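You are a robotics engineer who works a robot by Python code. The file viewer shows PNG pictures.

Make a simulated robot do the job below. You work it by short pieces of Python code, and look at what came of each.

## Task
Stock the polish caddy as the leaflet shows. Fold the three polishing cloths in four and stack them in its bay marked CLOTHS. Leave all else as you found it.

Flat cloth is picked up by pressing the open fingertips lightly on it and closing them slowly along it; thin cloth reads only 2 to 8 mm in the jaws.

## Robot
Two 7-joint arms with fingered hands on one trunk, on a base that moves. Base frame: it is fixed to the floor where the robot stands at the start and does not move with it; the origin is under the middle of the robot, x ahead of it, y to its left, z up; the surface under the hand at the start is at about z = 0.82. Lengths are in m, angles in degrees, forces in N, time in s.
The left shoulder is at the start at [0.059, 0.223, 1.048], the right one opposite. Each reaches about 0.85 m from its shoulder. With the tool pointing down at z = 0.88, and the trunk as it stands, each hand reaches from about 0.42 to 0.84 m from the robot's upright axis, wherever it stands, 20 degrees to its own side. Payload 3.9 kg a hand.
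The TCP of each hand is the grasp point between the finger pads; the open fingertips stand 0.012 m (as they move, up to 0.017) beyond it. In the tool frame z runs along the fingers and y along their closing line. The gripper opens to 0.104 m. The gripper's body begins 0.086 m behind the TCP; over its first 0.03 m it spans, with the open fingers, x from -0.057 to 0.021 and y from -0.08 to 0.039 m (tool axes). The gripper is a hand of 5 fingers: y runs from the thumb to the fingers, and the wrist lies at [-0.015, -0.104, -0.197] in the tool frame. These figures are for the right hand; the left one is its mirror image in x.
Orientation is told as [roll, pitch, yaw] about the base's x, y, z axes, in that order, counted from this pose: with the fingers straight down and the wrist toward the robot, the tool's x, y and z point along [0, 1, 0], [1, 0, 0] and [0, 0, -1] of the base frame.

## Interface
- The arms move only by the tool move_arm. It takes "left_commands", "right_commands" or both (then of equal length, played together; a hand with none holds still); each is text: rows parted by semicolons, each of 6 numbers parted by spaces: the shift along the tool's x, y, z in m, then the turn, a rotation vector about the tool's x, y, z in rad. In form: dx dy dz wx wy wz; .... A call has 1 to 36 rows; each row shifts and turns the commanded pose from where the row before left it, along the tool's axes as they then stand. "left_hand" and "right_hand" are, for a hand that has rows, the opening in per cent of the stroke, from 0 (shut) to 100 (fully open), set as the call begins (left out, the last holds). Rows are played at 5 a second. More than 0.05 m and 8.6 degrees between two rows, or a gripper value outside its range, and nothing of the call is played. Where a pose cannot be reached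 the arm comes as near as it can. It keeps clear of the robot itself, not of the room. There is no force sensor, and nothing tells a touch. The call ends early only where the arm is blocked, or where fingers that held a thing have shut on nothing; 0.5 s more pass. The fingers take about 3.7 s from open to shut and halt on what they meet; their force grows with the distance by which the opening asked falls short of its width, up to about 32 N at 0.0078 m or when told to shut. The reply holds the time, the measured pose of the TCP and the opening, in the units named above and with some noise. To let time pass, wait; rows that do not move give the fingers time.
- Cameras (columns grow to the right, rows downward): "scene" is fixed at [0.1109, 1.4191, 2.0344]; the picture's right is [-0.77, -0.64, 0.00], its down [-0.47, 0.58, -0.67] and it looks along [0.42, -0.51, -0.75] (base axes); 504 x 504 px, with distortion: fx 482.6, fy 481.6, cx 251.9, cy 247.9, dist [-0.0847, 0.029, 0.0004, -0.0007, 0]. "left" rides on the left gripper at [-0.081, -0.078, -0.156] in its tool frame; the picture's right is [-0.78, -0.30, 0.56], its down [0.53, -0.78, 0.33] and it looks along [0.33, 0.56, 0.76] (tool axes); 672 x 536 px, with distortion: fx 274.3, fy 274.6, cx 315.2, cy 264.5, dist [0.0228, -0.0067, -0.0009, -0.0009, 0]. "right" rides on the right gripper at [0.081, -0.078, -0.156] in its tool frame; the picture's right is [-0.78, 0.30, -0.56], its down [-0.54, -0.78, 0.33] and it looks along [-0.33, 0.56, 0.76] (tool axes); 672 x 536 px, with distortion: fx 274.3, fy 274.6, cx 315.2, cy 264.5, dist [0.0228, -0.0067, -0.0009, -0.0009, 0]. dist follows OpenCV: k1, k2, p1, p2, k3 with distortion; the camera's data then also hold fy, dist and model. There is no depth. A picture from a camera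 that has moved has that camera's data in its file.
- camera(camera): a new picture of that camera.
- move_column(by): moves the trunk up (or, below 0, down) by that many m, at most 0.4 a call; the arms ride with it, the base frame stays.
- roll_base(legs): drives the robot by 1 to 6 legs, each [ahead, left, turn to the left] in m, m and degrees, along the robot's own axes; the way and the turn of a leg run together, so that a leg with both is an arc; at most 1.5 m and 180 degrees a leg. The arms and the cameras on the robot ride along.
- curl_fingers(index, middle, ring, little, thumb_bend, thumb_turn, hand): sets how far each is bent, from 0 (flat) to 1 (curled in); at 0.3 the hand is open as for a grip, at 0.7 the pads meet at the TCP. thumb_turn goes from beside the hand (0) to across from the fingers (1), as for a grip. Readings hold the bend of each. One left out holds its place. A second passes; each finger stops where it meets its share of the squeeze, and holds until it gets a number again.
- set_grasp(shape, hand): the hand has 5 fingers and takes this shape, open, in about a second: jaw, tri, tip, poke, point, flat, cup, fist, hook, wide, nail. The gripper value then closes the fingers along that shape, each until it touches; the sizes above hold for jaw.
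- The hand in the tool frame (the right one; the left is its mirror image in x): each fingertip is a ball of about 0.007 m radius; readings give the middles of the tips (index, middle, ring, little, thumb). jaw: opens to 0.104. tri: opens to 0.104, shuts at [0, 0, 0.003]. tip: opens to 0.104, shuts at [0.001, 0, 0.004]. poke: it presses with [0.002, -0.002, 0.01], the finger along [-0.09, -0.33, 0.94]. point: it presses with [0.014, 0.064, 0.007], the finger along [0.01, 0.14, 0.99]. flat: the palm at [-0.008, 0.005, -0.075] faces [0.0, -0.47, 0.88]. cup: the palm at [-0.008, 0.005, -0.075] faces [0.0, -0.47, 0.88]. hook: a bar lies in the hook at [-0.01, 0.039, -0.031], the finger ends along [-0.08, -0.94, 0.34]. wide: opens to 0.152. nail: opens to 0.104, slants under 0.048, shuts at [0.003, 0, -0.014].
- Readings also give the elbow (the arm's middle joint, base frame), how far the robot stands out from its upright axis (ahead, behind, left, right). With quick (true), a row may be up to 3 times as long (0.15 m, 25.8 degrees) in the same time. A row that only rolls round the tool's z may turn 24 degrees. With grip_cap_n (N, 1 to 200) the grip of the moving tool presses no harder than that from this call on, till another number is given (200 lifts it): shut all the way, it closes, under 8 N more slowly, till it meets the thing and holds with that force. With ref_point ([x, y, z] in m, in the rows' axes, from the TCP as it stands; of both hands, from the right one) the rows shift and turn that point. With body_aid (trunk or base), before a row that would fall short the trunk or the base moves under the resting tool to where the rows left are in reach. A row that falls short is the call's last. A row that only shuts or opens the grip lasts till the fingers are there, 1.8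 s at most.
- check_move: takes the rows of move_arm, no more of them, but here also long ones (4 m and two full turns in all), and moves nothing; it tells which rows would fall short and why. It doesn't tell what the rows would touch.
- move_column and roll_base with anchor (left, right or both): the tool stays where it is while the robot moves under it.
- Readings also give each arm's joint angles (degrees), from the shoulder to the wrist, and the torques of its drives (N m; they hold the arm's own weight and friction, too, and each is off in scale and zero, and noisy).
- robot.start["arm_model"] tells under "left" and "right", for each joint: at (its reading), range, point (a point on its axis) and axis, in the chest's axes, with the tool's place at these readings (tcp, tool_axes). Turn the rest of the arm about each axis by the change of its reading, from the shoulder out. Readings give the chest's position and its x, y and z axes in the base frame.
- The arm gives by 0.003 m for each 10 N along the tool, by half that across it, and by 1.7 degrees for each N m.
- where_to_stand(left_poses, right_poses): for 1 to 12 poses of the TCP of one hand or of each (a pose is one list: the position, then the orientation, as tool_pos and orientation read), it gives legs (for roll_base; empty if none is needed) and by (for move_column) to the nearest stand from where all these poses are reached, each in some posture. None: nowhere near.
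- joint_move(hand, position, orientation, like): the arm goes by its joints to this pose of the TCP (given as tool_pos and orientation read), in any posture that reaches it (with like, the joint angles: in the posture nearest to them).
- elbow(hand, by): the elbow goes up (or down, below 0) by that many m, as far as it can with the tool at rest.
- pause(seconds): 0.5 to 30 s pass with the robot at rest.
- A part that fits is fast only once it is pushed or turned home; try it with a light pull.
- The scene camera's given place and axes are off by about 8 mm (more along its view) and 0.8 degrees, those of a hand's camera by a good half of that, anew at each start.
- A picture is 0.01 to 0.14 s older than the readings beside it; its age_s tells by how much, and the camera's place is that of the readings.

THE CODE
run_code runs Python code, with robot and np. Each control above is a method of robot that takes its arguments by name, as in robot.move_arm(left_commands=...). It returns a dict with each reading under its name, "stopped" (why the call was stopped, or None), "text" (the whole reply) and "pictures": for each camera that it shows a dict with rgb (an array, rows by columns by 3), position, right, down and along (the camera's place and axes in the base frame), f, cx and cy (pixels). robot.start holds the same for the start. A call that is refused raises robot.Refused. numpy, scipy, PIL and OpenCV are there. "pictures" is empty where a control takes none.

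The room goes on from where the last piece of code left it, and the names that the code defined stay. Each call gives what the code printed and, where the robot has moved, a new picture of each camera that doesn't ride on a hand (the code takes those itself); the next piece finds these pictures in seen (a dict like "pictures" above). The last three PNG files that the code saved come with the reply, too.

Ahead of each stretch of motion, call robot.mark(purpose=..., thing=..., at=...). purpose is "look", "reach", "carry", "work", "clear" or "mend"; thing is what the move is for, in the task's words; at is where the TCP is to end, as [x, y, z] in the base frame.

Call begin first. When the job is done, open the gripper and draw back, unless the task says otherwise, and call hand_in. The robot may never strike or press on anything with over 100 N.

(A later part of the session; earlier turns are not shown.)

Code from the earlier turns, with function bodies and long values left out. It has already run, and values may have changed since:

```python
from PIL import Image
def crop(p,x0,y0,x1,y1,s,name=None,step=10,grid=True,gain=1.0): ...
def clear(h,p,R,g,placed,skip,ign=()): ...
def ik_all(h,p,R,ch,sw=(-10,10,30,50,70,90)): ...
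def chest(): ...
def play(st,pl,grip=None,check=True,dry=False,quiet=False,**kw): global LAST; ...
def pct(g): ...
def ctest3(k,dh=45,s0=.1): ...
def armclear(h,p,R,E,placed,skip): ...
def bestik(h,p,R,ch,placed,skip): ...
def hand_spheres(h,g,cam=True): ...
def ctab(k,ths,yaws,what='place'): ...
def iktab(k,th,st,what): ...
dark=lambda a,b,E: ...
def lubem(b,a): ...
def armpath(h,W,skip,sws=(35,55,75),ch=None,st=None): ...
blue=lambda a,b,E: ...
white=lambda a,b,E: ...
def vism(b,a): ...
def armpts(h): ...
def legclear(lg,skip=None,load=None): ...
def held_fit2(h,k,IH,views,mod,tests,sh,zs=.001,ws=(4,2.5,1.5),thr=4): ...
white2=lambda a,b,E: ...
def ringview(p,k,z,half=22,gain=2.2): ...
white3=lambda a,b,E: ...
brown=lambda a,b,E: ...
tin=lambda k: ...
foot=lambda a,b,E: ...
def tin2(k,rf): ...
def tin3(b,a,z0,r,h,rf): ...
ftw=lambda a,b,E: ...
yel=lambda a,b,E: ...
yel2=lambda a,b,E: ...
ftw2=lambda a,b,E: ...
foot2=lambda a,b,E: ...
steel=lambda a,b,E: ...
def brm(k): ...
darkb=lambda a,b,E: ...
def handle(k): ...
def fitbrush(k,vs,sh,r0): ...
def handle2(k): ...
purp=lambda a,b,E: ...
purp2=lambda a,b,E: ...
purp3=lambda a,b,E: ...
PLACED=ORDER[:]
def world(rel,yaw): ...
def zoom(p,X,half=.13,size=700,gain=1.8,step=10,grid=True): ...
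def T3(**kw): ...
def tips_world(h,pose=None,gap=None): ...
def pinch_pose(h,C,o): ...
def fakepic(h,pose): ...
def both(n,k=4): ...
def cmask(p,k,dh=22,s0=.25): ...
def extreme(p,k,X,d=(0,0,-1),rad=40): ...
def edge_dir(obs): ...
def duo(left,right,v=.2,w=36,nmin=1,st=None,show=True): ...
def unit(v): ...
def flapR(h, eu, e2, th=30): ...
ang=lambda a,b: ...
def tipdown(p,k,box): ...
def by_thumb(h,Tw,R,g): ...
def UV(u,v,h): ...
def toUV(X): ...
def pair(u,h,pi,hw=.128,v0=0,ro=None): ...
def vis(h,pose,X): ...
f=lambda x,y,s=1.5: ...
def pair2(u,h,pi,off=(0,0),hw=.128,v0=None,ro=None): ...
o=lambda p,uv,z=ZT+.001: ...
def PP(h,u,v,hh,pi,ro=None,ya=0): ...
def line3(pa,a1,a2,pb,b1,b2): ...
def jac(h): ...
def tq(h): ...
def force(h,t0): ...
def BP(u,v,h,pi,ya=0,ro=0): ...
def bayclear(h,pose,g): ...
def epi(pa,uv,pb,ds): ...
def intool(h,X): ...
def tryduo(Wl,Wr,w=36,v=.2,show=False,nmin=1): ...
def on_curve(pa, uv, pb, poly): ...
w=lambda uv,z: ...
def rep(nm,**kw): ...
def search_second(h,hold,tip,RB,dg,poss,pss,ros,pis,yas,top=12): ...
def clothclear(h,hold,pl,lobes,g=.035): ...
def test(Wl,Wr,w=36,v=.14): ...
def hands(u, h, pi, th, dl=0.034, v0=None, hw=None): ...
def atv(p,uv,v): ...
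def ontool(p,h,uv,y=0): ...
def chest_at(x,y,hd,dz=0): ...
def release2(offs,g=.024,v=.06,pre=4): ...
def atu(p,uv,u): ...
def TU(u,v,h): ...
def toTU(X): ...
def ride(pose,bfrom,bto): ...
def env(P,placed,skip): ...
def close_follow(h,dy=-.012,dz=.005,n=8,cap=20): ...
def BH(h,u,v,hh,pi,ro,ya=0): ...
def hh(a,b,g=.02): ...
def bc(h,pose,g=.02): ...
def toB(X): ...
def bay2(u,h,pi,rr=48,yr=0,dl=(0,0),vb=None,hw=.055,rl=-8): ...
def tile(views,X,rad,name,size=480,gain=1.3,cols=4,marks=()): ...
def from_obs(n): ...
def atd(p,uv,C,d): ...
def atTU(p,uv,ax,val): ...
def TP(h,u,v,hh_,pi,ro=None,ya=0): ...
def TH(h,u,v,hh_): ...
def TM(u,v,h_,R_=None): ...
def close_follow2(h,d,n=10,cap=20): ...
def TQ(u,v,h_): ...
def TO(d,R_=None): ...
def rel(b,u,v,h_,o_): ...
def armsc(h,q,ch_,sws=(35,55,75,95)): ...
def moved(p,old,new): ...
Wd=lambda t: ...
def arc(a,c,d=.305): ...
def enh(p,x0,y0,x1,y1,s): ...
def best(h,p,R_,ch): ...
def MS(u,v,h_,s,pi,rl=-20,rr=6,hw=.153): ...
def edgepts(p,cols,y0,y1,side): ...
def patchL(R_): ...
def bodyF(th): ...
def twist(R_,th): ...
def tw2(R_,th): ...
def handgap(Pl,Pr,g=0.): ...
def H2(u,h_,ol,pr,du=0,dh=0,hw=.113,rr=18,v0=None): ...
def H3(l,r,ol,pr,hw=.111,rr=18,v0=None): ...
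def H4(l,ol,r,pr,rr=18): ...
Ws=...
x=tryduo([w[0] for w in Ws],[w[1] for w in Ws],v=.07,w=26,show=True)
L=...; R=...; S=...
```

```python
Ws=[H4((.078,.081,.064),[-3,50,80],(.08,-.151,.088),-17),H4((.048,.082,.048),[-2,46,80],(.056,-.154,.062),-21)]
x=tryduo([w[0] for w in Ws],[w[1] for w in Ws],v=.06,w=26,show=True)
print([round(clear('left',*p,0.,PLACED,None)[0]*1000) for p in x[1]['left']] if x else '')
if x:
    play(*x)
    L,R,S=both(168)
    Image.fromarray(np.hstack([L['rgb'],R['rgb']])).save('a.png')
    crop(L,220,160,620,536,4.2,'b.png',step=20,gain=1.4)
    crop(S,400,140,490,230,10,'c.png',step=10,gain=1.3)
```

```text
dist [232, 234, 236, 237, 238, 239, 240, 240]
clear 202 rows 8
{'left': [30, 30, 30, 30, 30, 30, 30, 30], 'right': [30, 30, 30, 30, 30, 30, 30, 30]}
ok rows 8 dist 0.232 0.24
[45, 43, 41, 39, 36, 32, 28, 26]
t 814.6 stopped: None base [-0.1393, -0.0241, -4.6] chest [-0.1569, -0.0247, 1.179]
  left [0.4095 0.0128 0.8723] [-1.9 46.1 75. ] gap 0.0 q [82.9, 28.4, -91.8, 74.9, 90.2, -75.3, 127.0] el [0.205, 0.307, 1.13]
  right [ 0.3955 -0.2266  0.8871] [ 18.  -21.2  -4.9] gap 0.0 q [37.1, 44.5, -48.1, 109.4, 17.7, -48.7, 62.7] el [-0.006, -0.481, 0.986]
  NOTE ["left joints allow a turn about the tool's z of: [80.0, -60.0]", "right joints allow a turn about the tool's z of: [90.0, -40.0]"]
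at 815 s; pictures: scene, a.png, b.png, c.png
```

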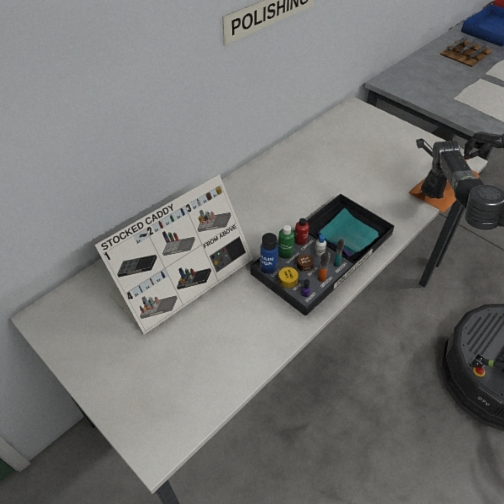

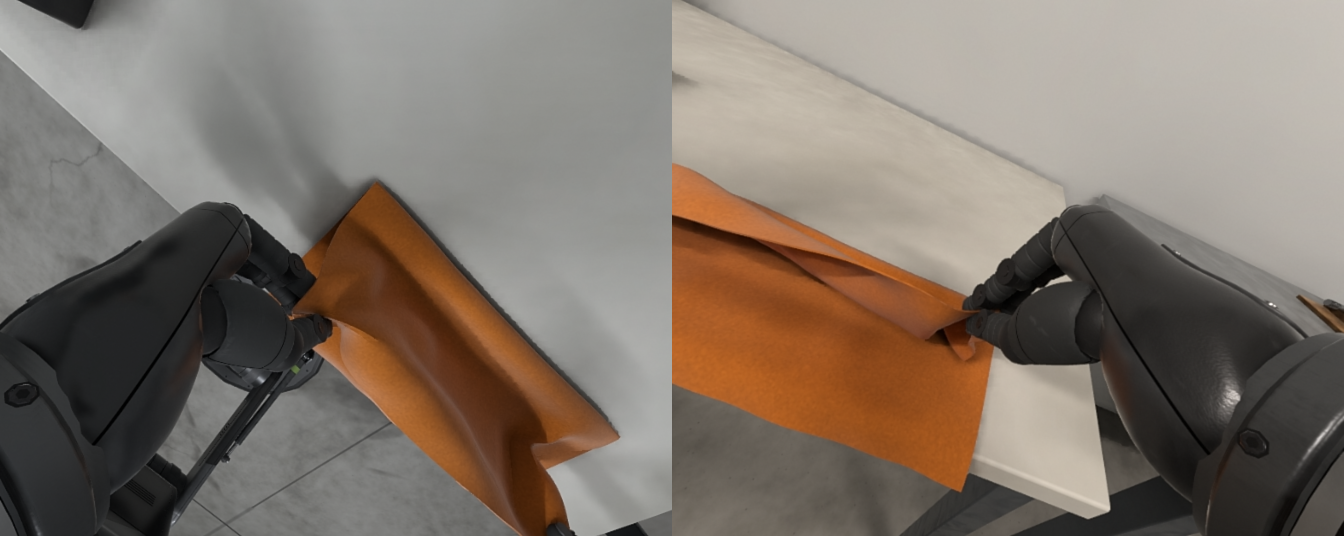

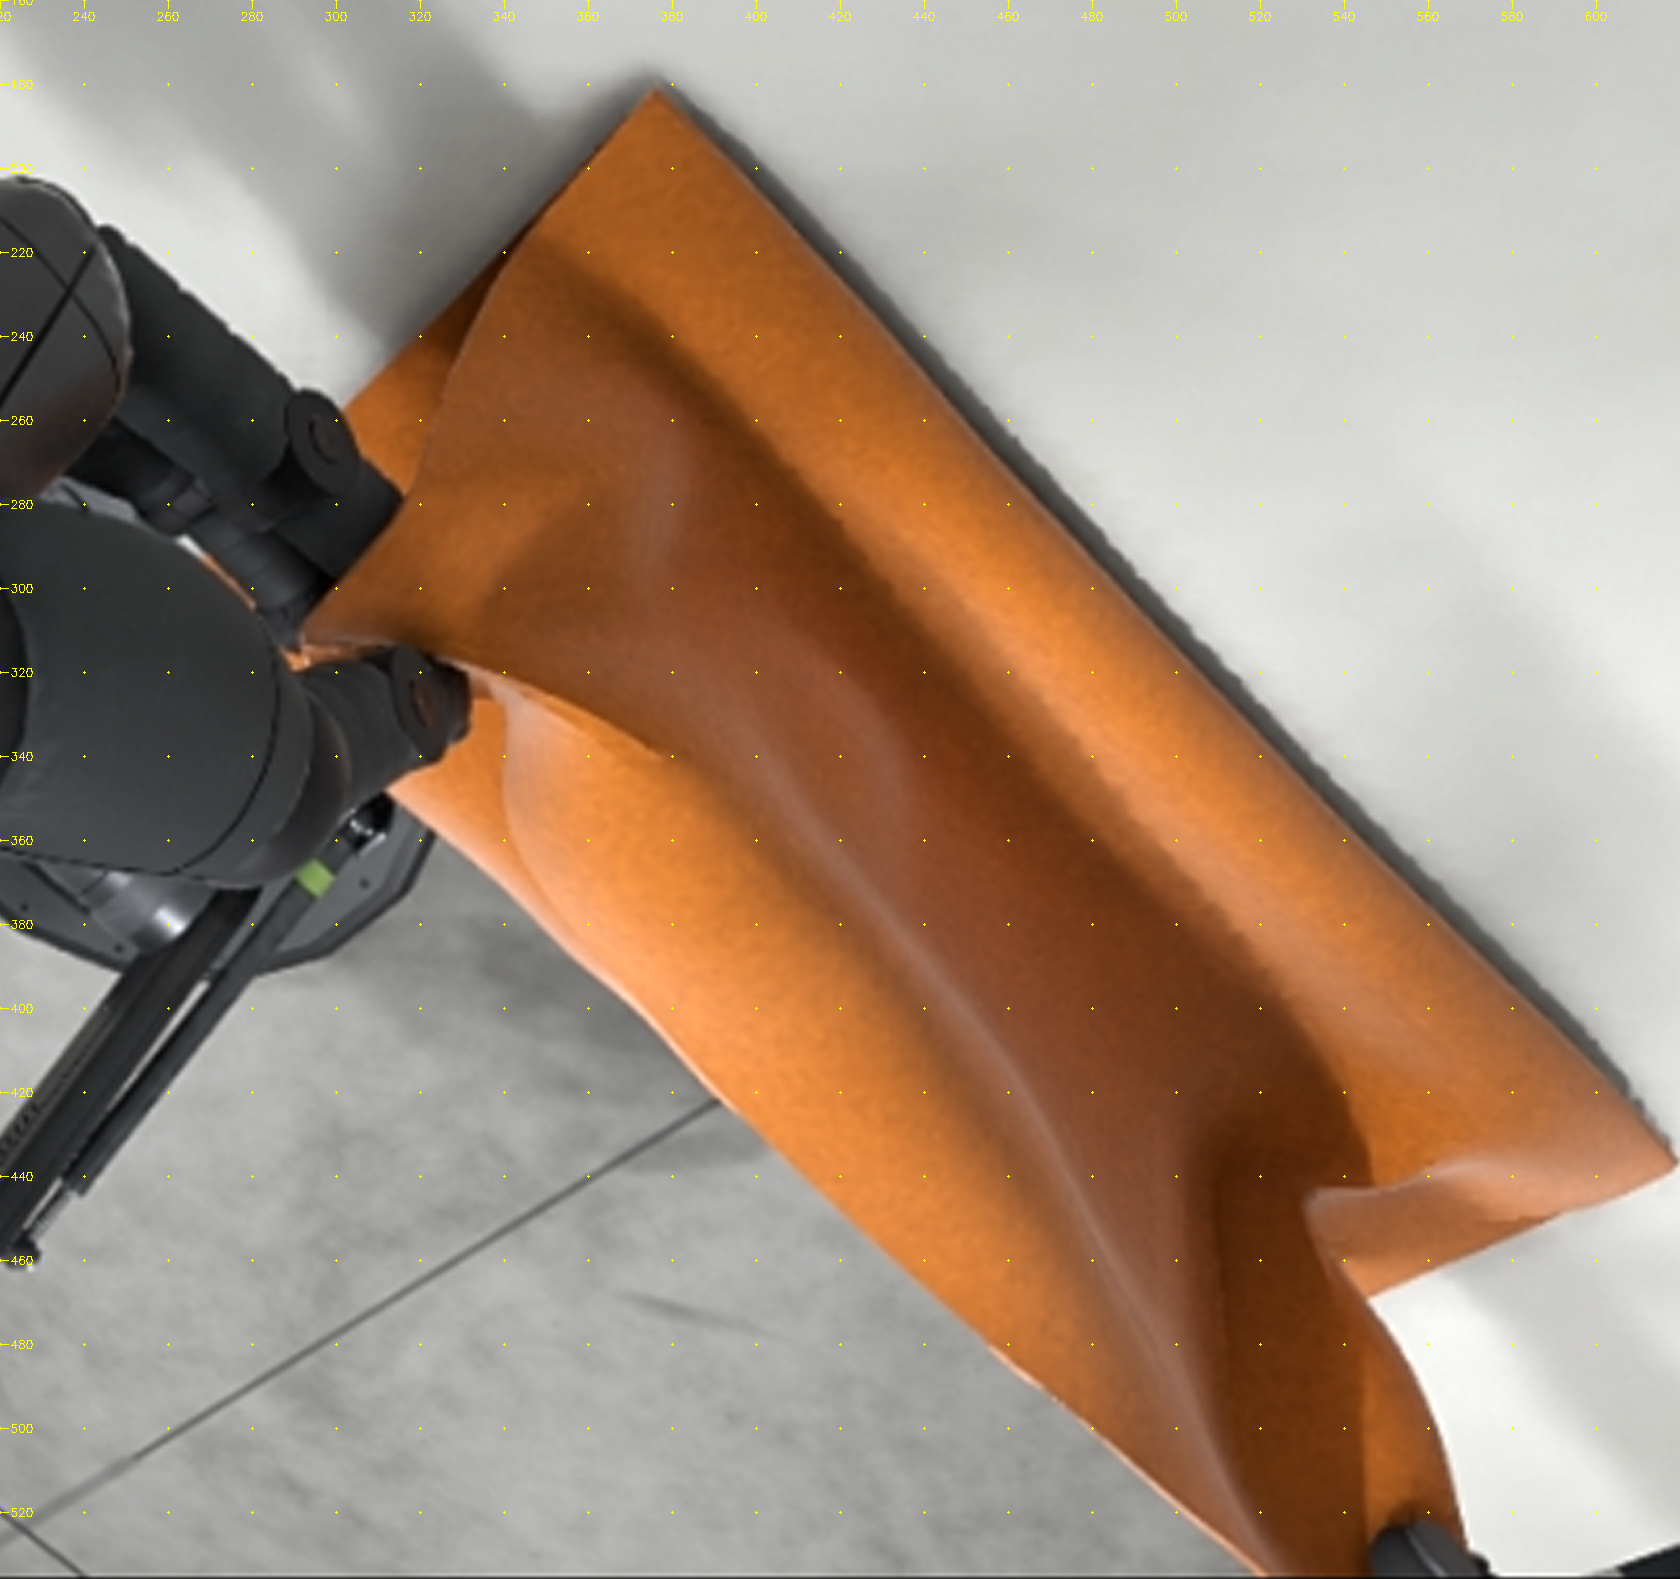

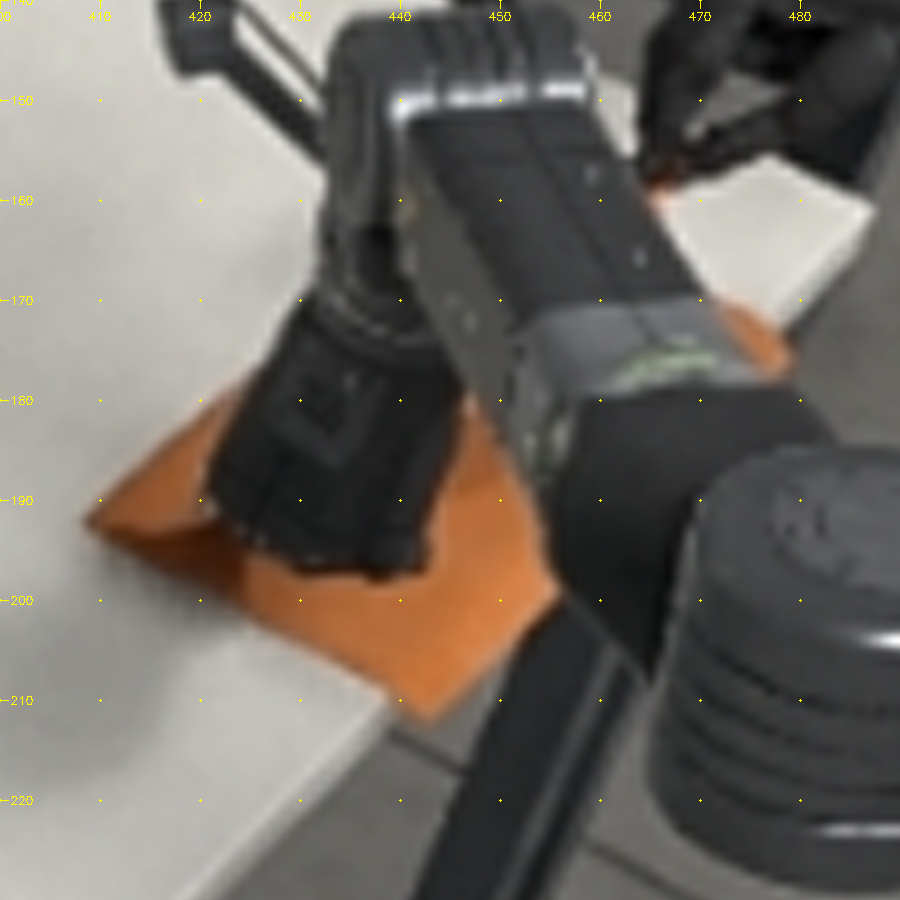

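```python
print('crease',[atTU(L,uv,2,.009).tolist() for uv in[(376,181),(460,269),(540,356),(619,437)]])
print('table L',[atTU(L,uv,2,0).tolist() for uv in[(60,106),(170,205)]])
print('crease S',atTU(S,(408,192),1,.112))
X=rep('D',R168=(290,491),S168=(479.5,177));print(toTU(X),atTU(R,(290,491),1,-.185))
print('bottom R',[atTU(R,uv,2,-.008).tolist() for uv in[(2,385),(100,421),(200,455)]],'table',atTU(R,(302,456),2,0),atTU(R,(430,502),2,0))
# top hem
pR=[(0,216),(60,233),(120,248),(180,264),(240,287),(290,309)]
for uv in[(345,365),(400,426),(460,483),(510,530)]:
    X,e=on_curve(L,uv,R,[(-60,200)]+pR);print(uv,toTU(X).round(3),round(e,1))
crop(R,0,150,360,420,5,'a.png',step=20,gain=1.4)
```

```text
crease [[0.1346, 0.1145, 0.009], [0.1341, 0.0261, 0.009], [0.1317, -0.0689, 0.009], [0.1318, -0.169, 0.009]]
table L [[0.0059, 0.3278, 0.0], [0.0062, 0.2208, 0.0]]
crease S [0.1306 0.112  0.0028]
D [ 0.3214 -0.2511  0.8079] err 3.8 rel [ 0.    -0.282 -0.3  ] d 0.412
[-0.0169 -0.1862 -0.0144] [-0.0164 -0.185  -0.0096]
bottom R [[-0.017, -0.0116, -0.008], [-0.017, -0.0667, -0.008], [-0.0158, -0.1262, -0.008]] table [-0.0002 -0.1855  0.    ] [ 0.0023 -0.2789 -0.    ]
(345, 365) [0.037 0.043 0.053] 0.7
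(400, 426) [ 0.037 -0.01   0.063] 0.6
(460, 483) [ 0.041 -0.062  0.071] 0.2
(510, 530) [ 0.042 -0.109  0.074] 0.4
at 815 s; pictures: a.png
```

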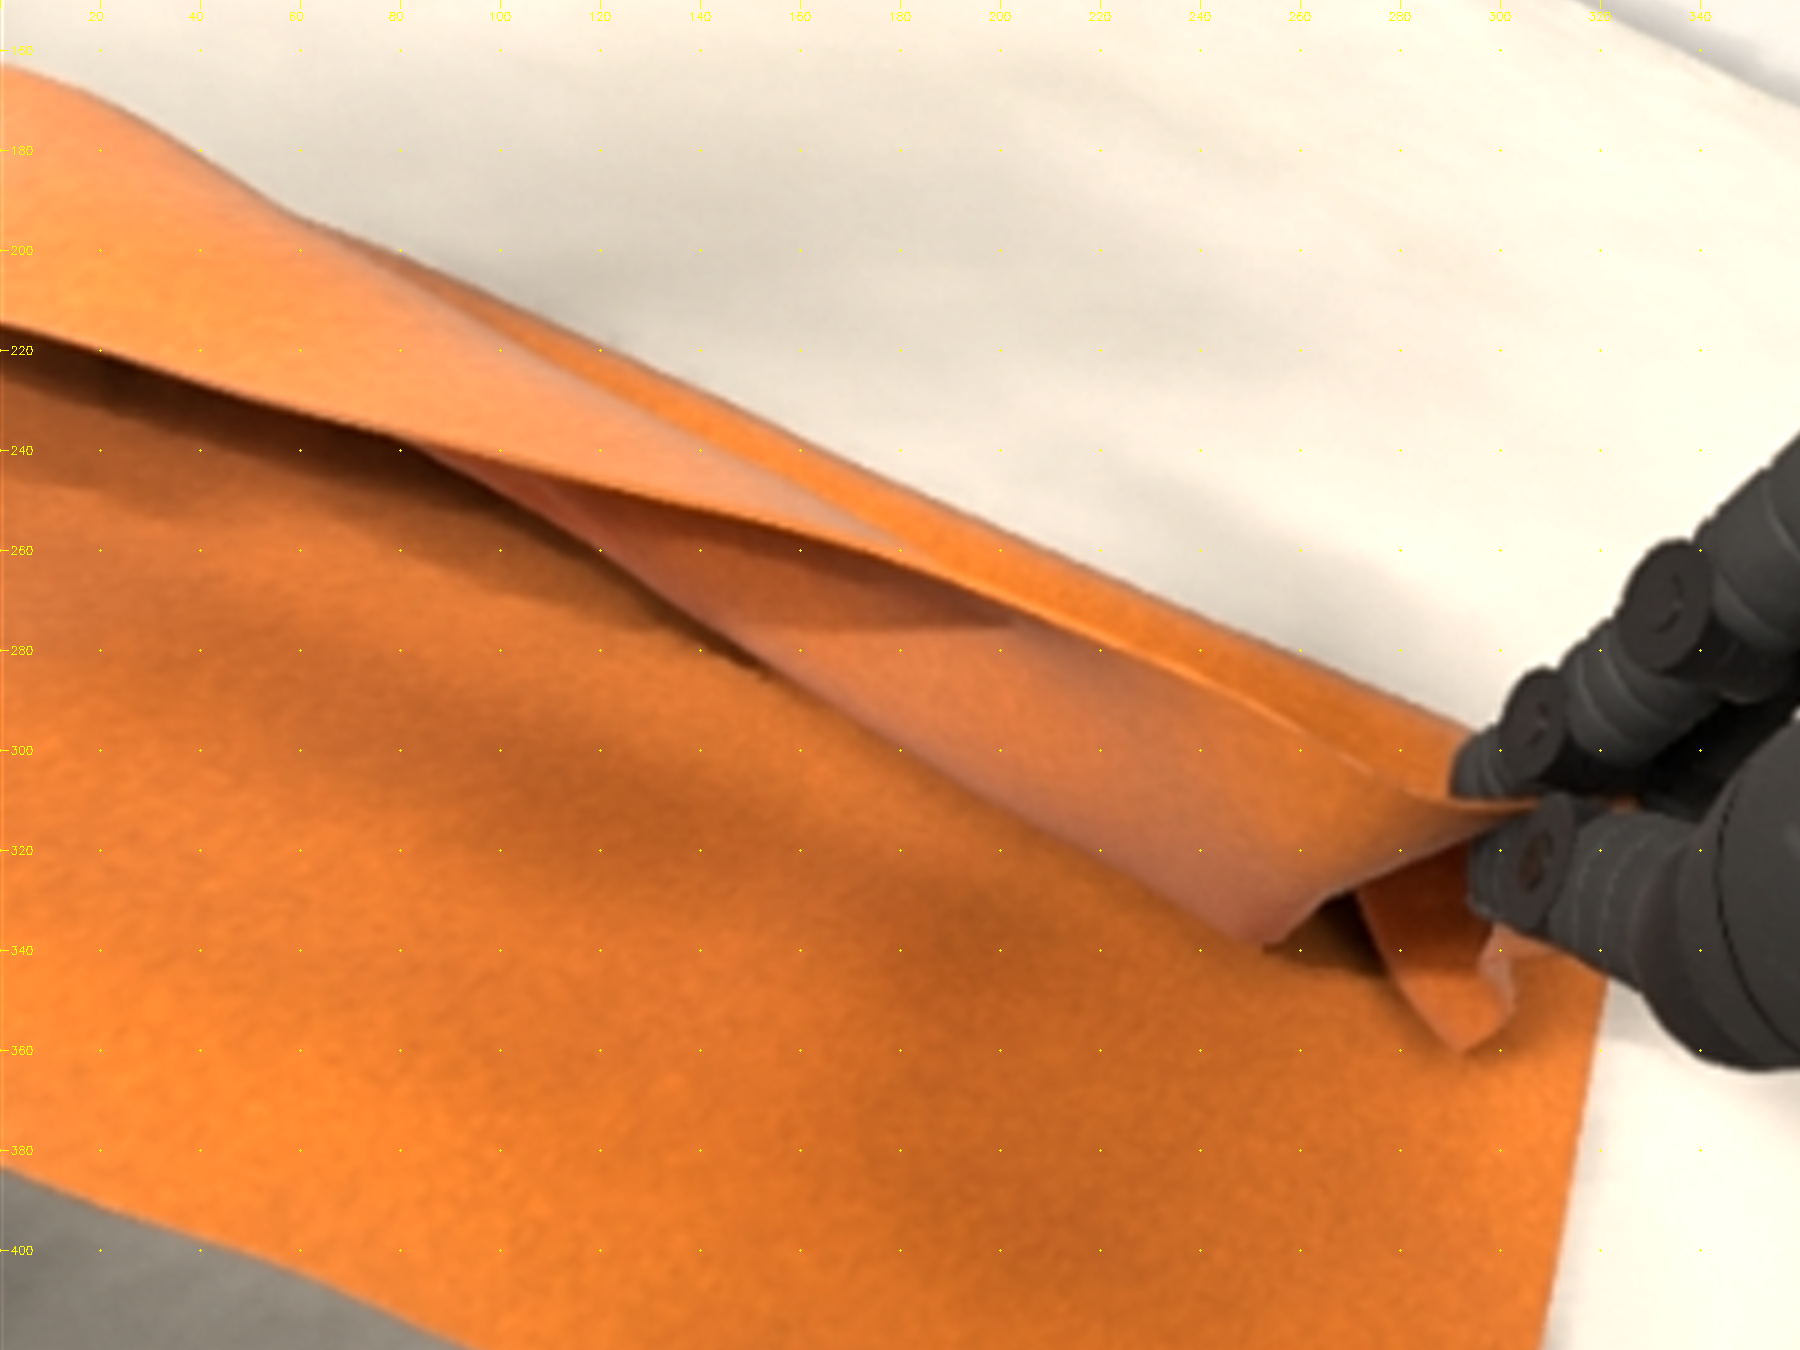

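```python
Ws=[H4((.028,.082,.037),[-1,43,80],(.04,-.155,.042),-24),H4((.016,.082,.026),[0,40,80],(.028,-.156,.023),-27)]
x=tryduo([w[0] for w in Ws],[w[1] for w in Ws],v=.05,w=26,show=True)
print([round(clear('left',*p,0.,PLACED,None)[0]*1000) for p in x[1]['left']] if x else '')
if x:
    play(*x)
    L,R,S=both(169)
    Image.fromarray(np.hstack([L['rgb'],R['rgb']])).save('a.png')
    crop(L,220,140,672,536,4,'b.png',step=20,gain=1.4)
    crop(R,0,150,360,460,4.5,'c.png',step=20,gain=1.4)
```

```text
dist [240, 240, 240, 241, 241, 241, 242]
clear 211 rows 7
{'left': [30, 30, 30, 30, 30, 30, 30], 'right': [30, 30, 30, 30, 30, 30, 30]}
ok rows 7 dist 0.24 0.242
[25, 24, 21, 18, 15, 12, 10]
t 816.8 stopped: None base [-0.1393, -0.0241, -4.6] chest [-0.1569, -0.0246, 1.1775]
  left [0.3779 0.0163 0.8515] [-0.5 40.2 75. ] gap 0.0 q [84.2, 28.8, -96.8, 82.3, 86.4, -76.1, 134.2] el [0.205, 0.31, 1.133]
  right [ 0.367  -0.2258  0.848 ] [ 17.9 -27.1  -4.9] gap 0.0 q [25.1, 44.8, -45.8, 111.7, 0.1, -41.2, 70.2] el [-0.049, -0.478, 0.959]
  NOTE ["left joints allow a turn about the tool's z of: [90.0, -80.0]", "right joints allow a turn about the tool's z of: [110.0, -320.0]"]
at 817 s; pictures: scene, a.png, b.png, c.png
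```

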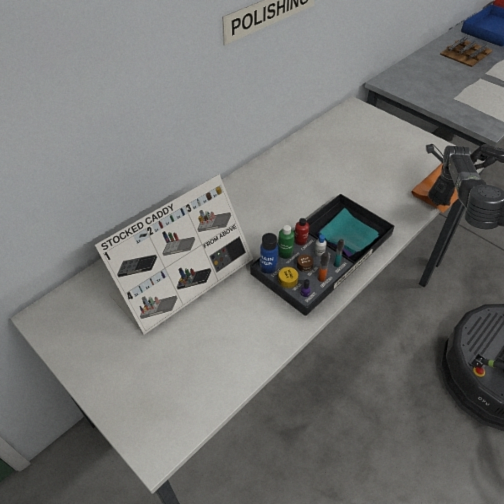

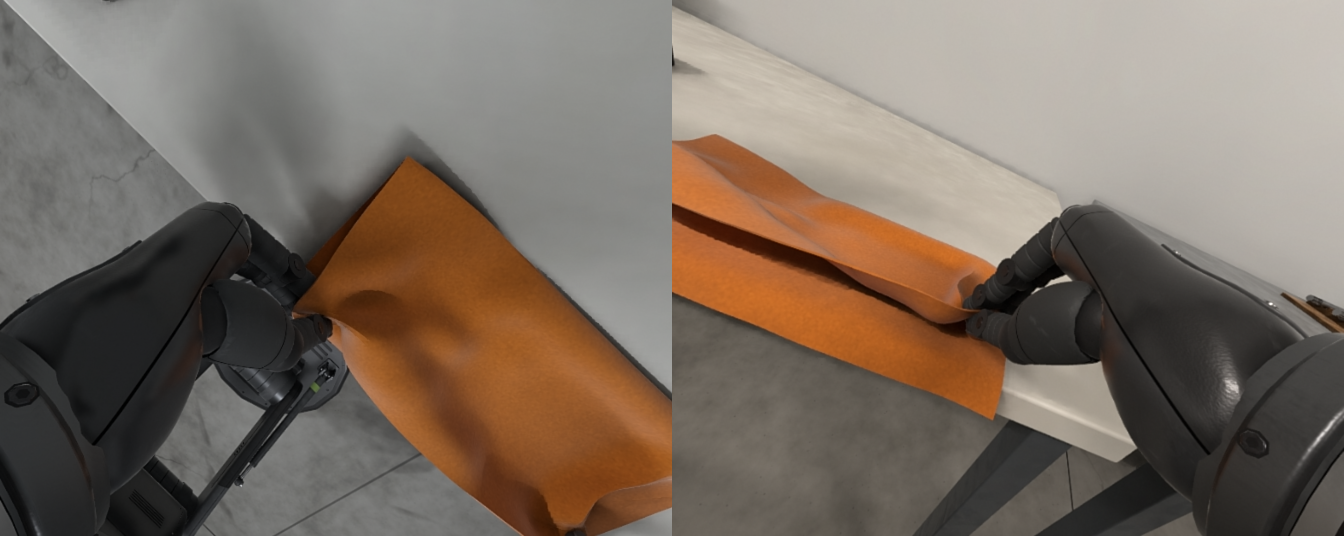

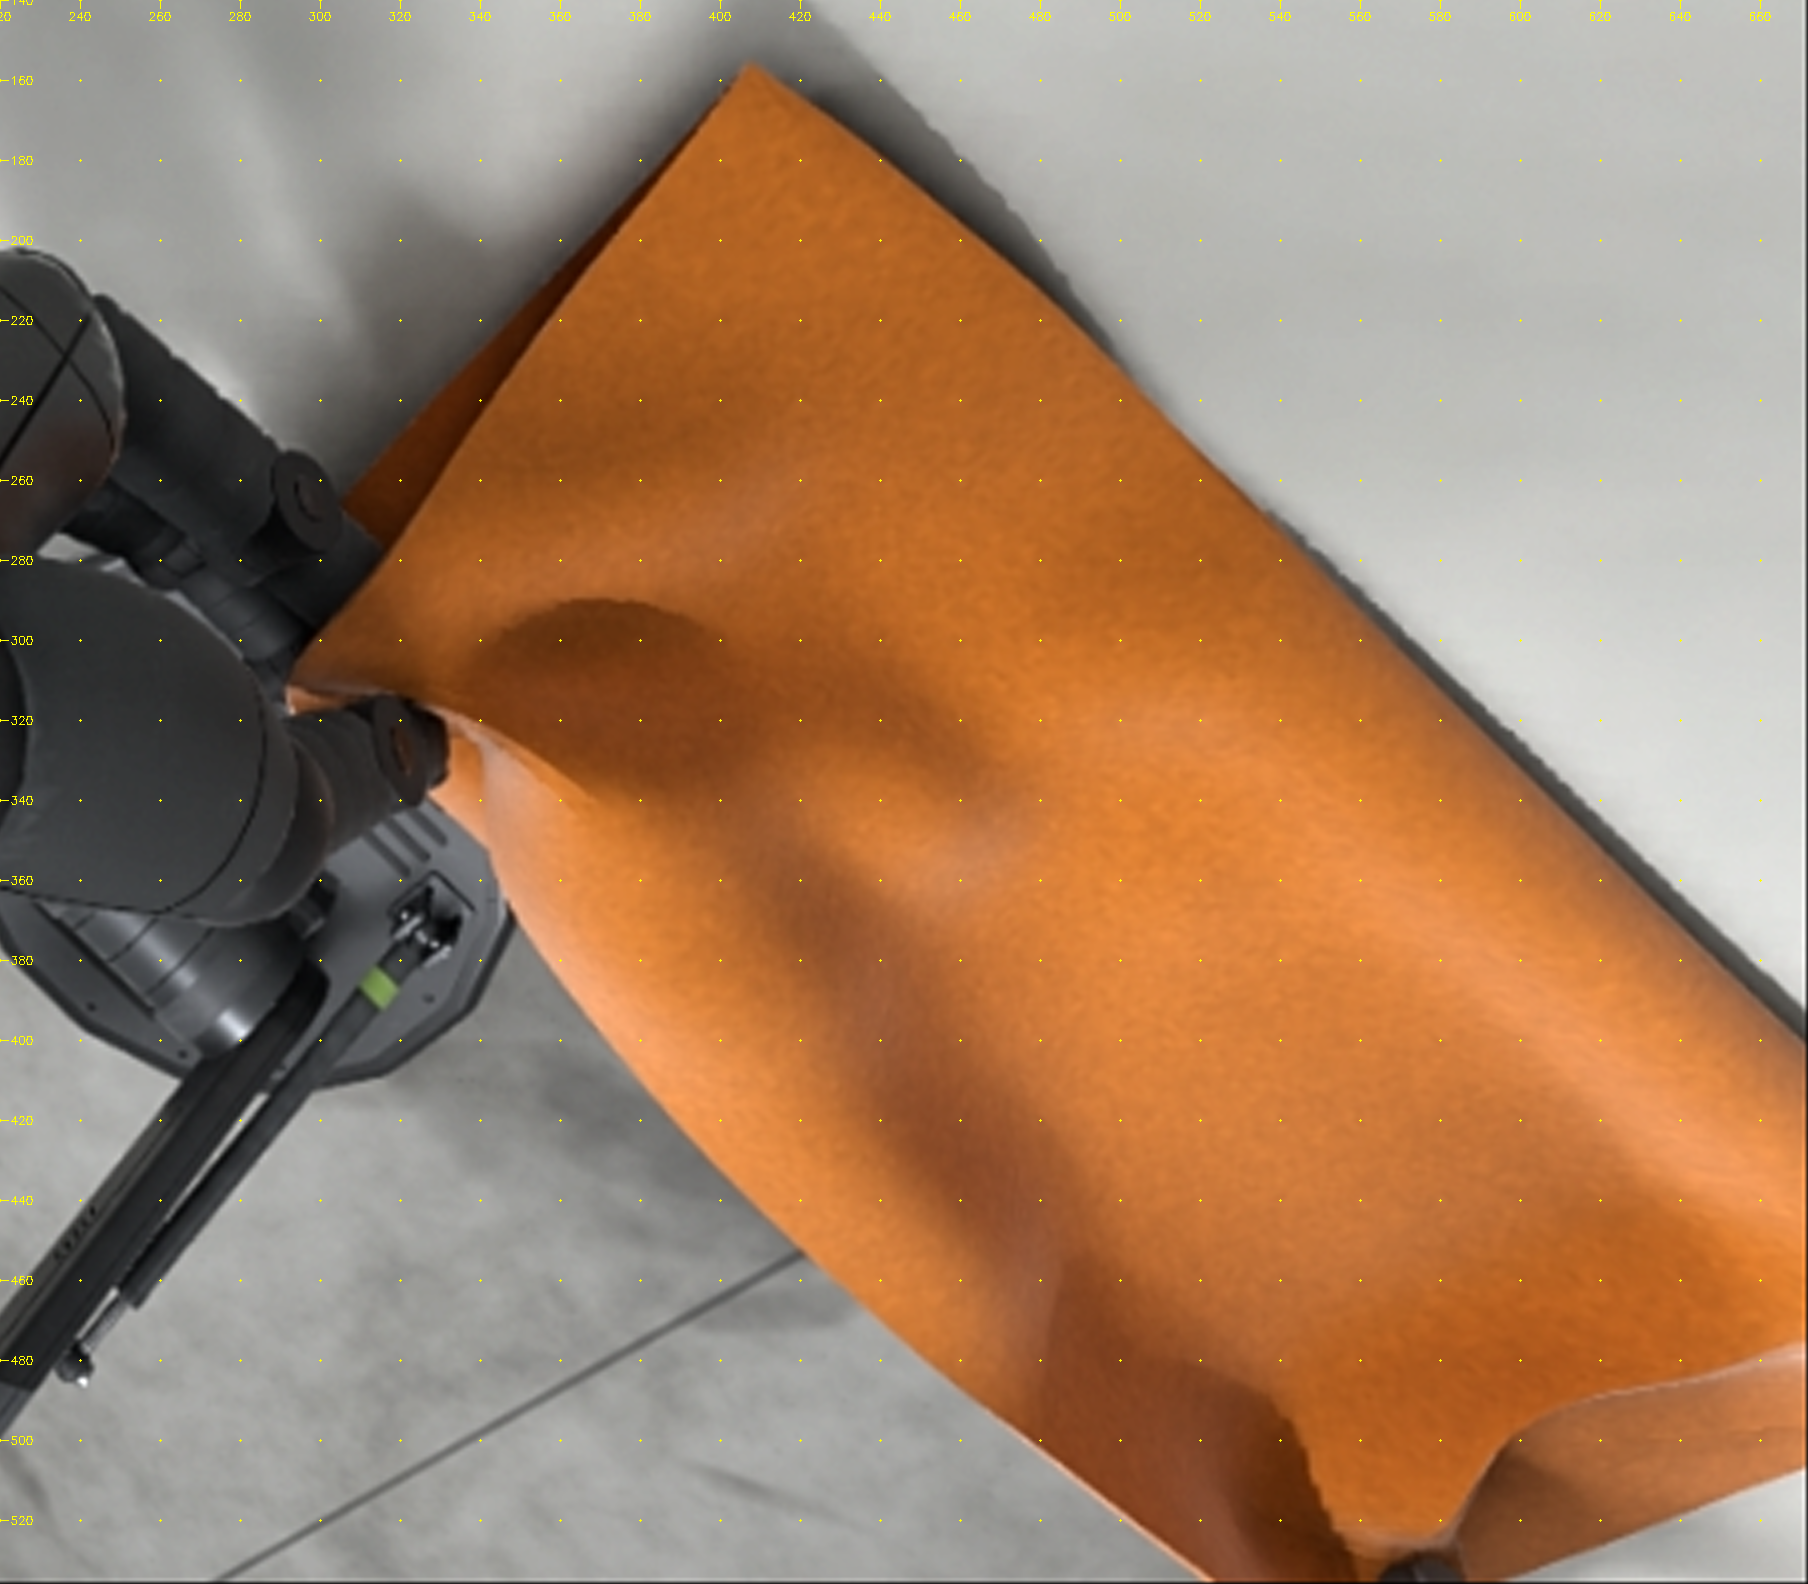

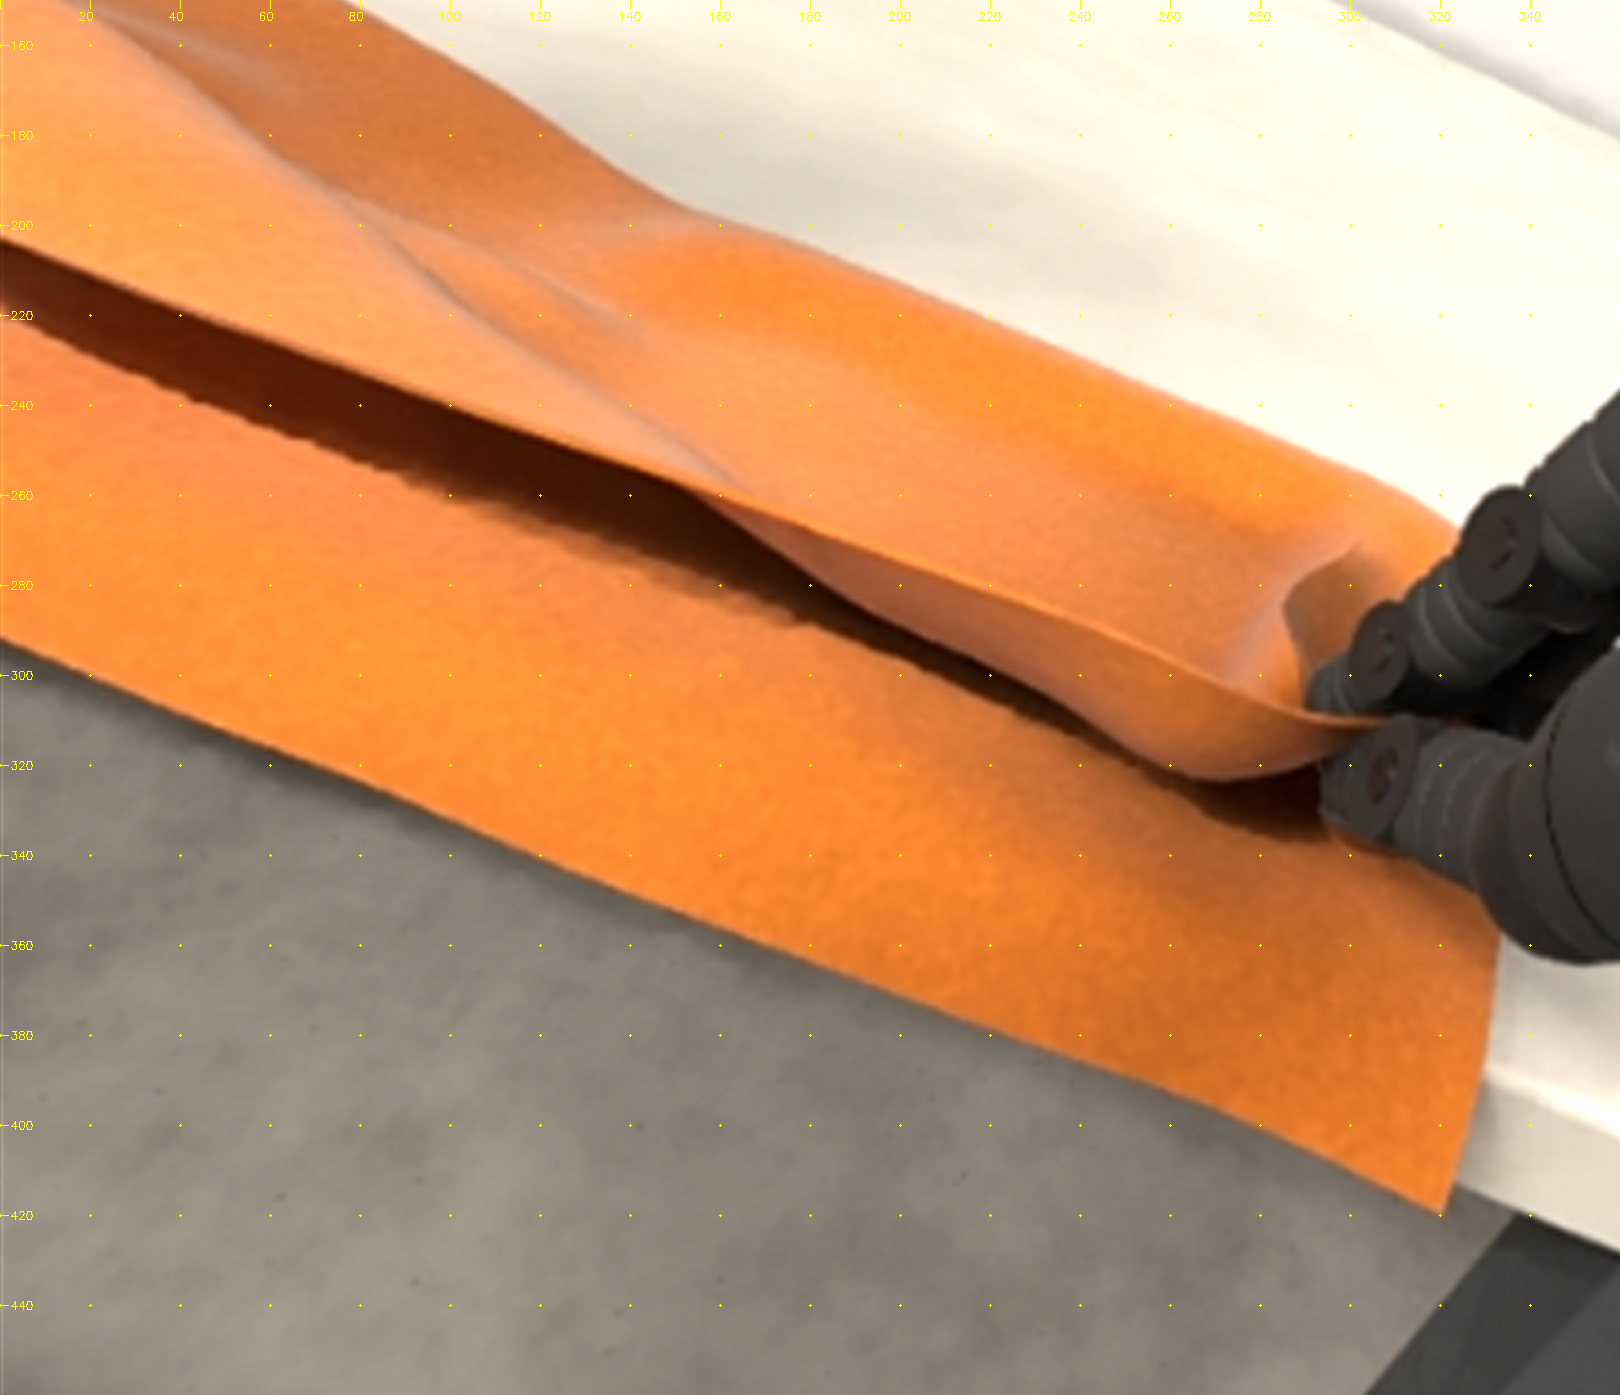

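```python
X=rep('creaseL',L169=(408,156),R169=(43,135));print(toTU(X))
print('crease',[atTU(L,uv,2,.009).tolist() for uv in[(540,270),(600,329),(670,400)]])
print('table L',[atTU(L,uv,2,0).tolist() for uv in[(60,60),(190,188)]])
pR=[(-60,180),(0,203),(80,235),(160,260),(240,288),(290,308)]
for uv in[(348,368),(380,409),(420,452),(480,501),(520,533)]:
    X,e=on_curve(L,uv,R,pR);print(uv,toTU(X).round(3),round(e,1))
print('bottom R',[atTU(R,uv,2,-.007).tolist() for uv in[(2,292),(100,332),(200,371),(321,420)]])
crop(S,400,140,490,230,10,'c.png',step=10,gain=1.3)
```

```text
creaseL [0.4867 0.037  0.8364] err 4.3 rel [ 0.165  0.006 -0.272] d 0.318
[0.1232 0.115  0.0142]
crease [[0.132, 0.0099, 0.009], [0.1321, -0.0401, 0.009], [0.1316, -0.1001, 0.009]]
table L [[0.0042, 0.3534, 0.0], [0.0039, 0.2176, 0.0]]
(348, 368) [0.004 0.041 0.028] 0.2
(380, 409) [0.002 0.007 0.032] 0.9
(420, 452) [ 0.001 -0.031  0.034] 0.4
(480, 501) [ 0.007 -0.08   0.035] 0.3
(520, 533) [ 0.011 -0.112  0.034] 0.1
bottom R [[-0.0181, 0.0011, -0.007], [-0.0189, -0.0518, -0.007], [-0.0188, -0.1087, -0.007], [-0.0191, -0.1836, -0.007]]
at 817 s; pictures: c.png
```

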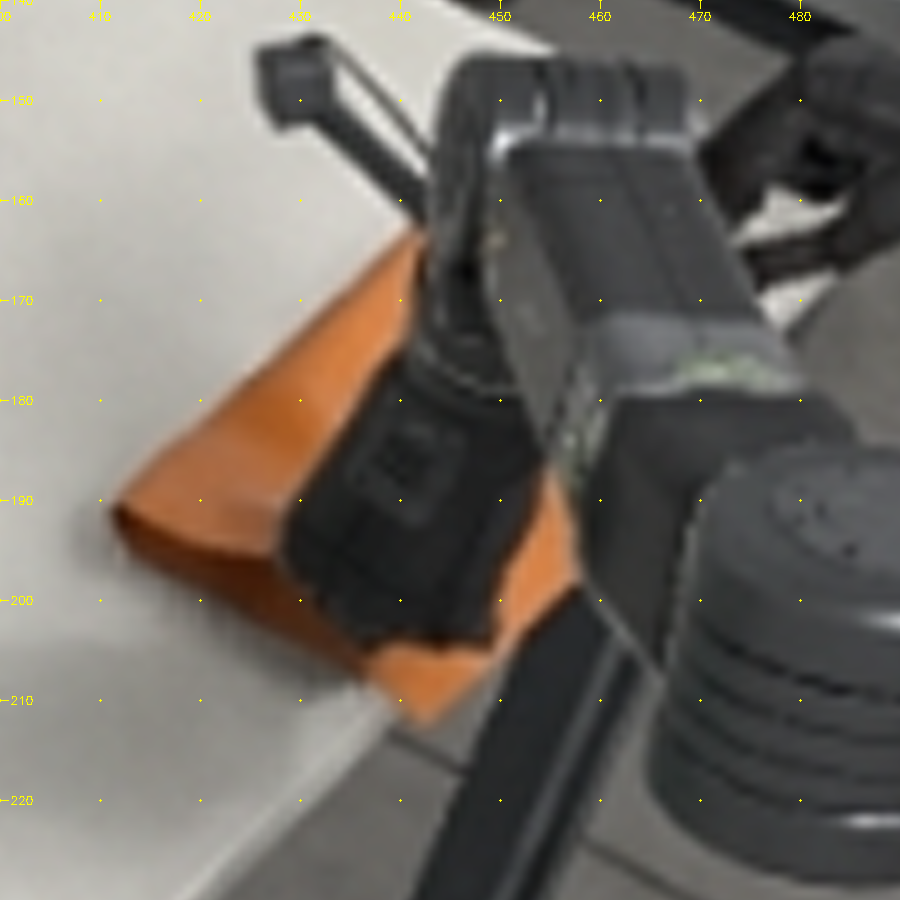

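```python
x=release2({'left':[(-.002,0,.004),(-.004,.02,.006),(-.005,.045,.016),(-.005,.072,.042)]},v=.06)
print([round(clear('left',*p,.026,PLACED,None)[0]*1000) for p in x[1]['left']])
robot.mark(purpose='clear',thing='orange polishing cloth',at=x[1]['left'][-1][0].tolist())
play(*x,{'left':pct(.026)})
L,R,S=both(170)
Image.fromarray(np.hstack([L['rgb'],R['rgb']])).save('a.png')
crop(L,260,200,620,536,4.5,'b.png',step=20,gain=1.4)
crop(S,400,140,490,230,10,'c.png',step=10,gain=1.3)
```

```text
[7, 9, 9, 9, 9, 10, 12, 16, 22, 28, 36, 44, 47]
t 820.1 stopped: None base [-0.1393, -0.0241, -4.6] chest [-0.1571, -0.0242, 1.1775]
  left [0.3794 0.0883 0.8932] [-0.4 40.2 75.1] gap 0.0267 q [87.3, 39.7, -94.1, 87.9, 88.8, -80.4, 128.4] el [0.179, 0.366, 1.153]
  NOTE ["left joints allow a turn about the tool's z of: [80.0, -90.0]"]
at 820 s; pictures: scene, a.png, b.png, c.png
```

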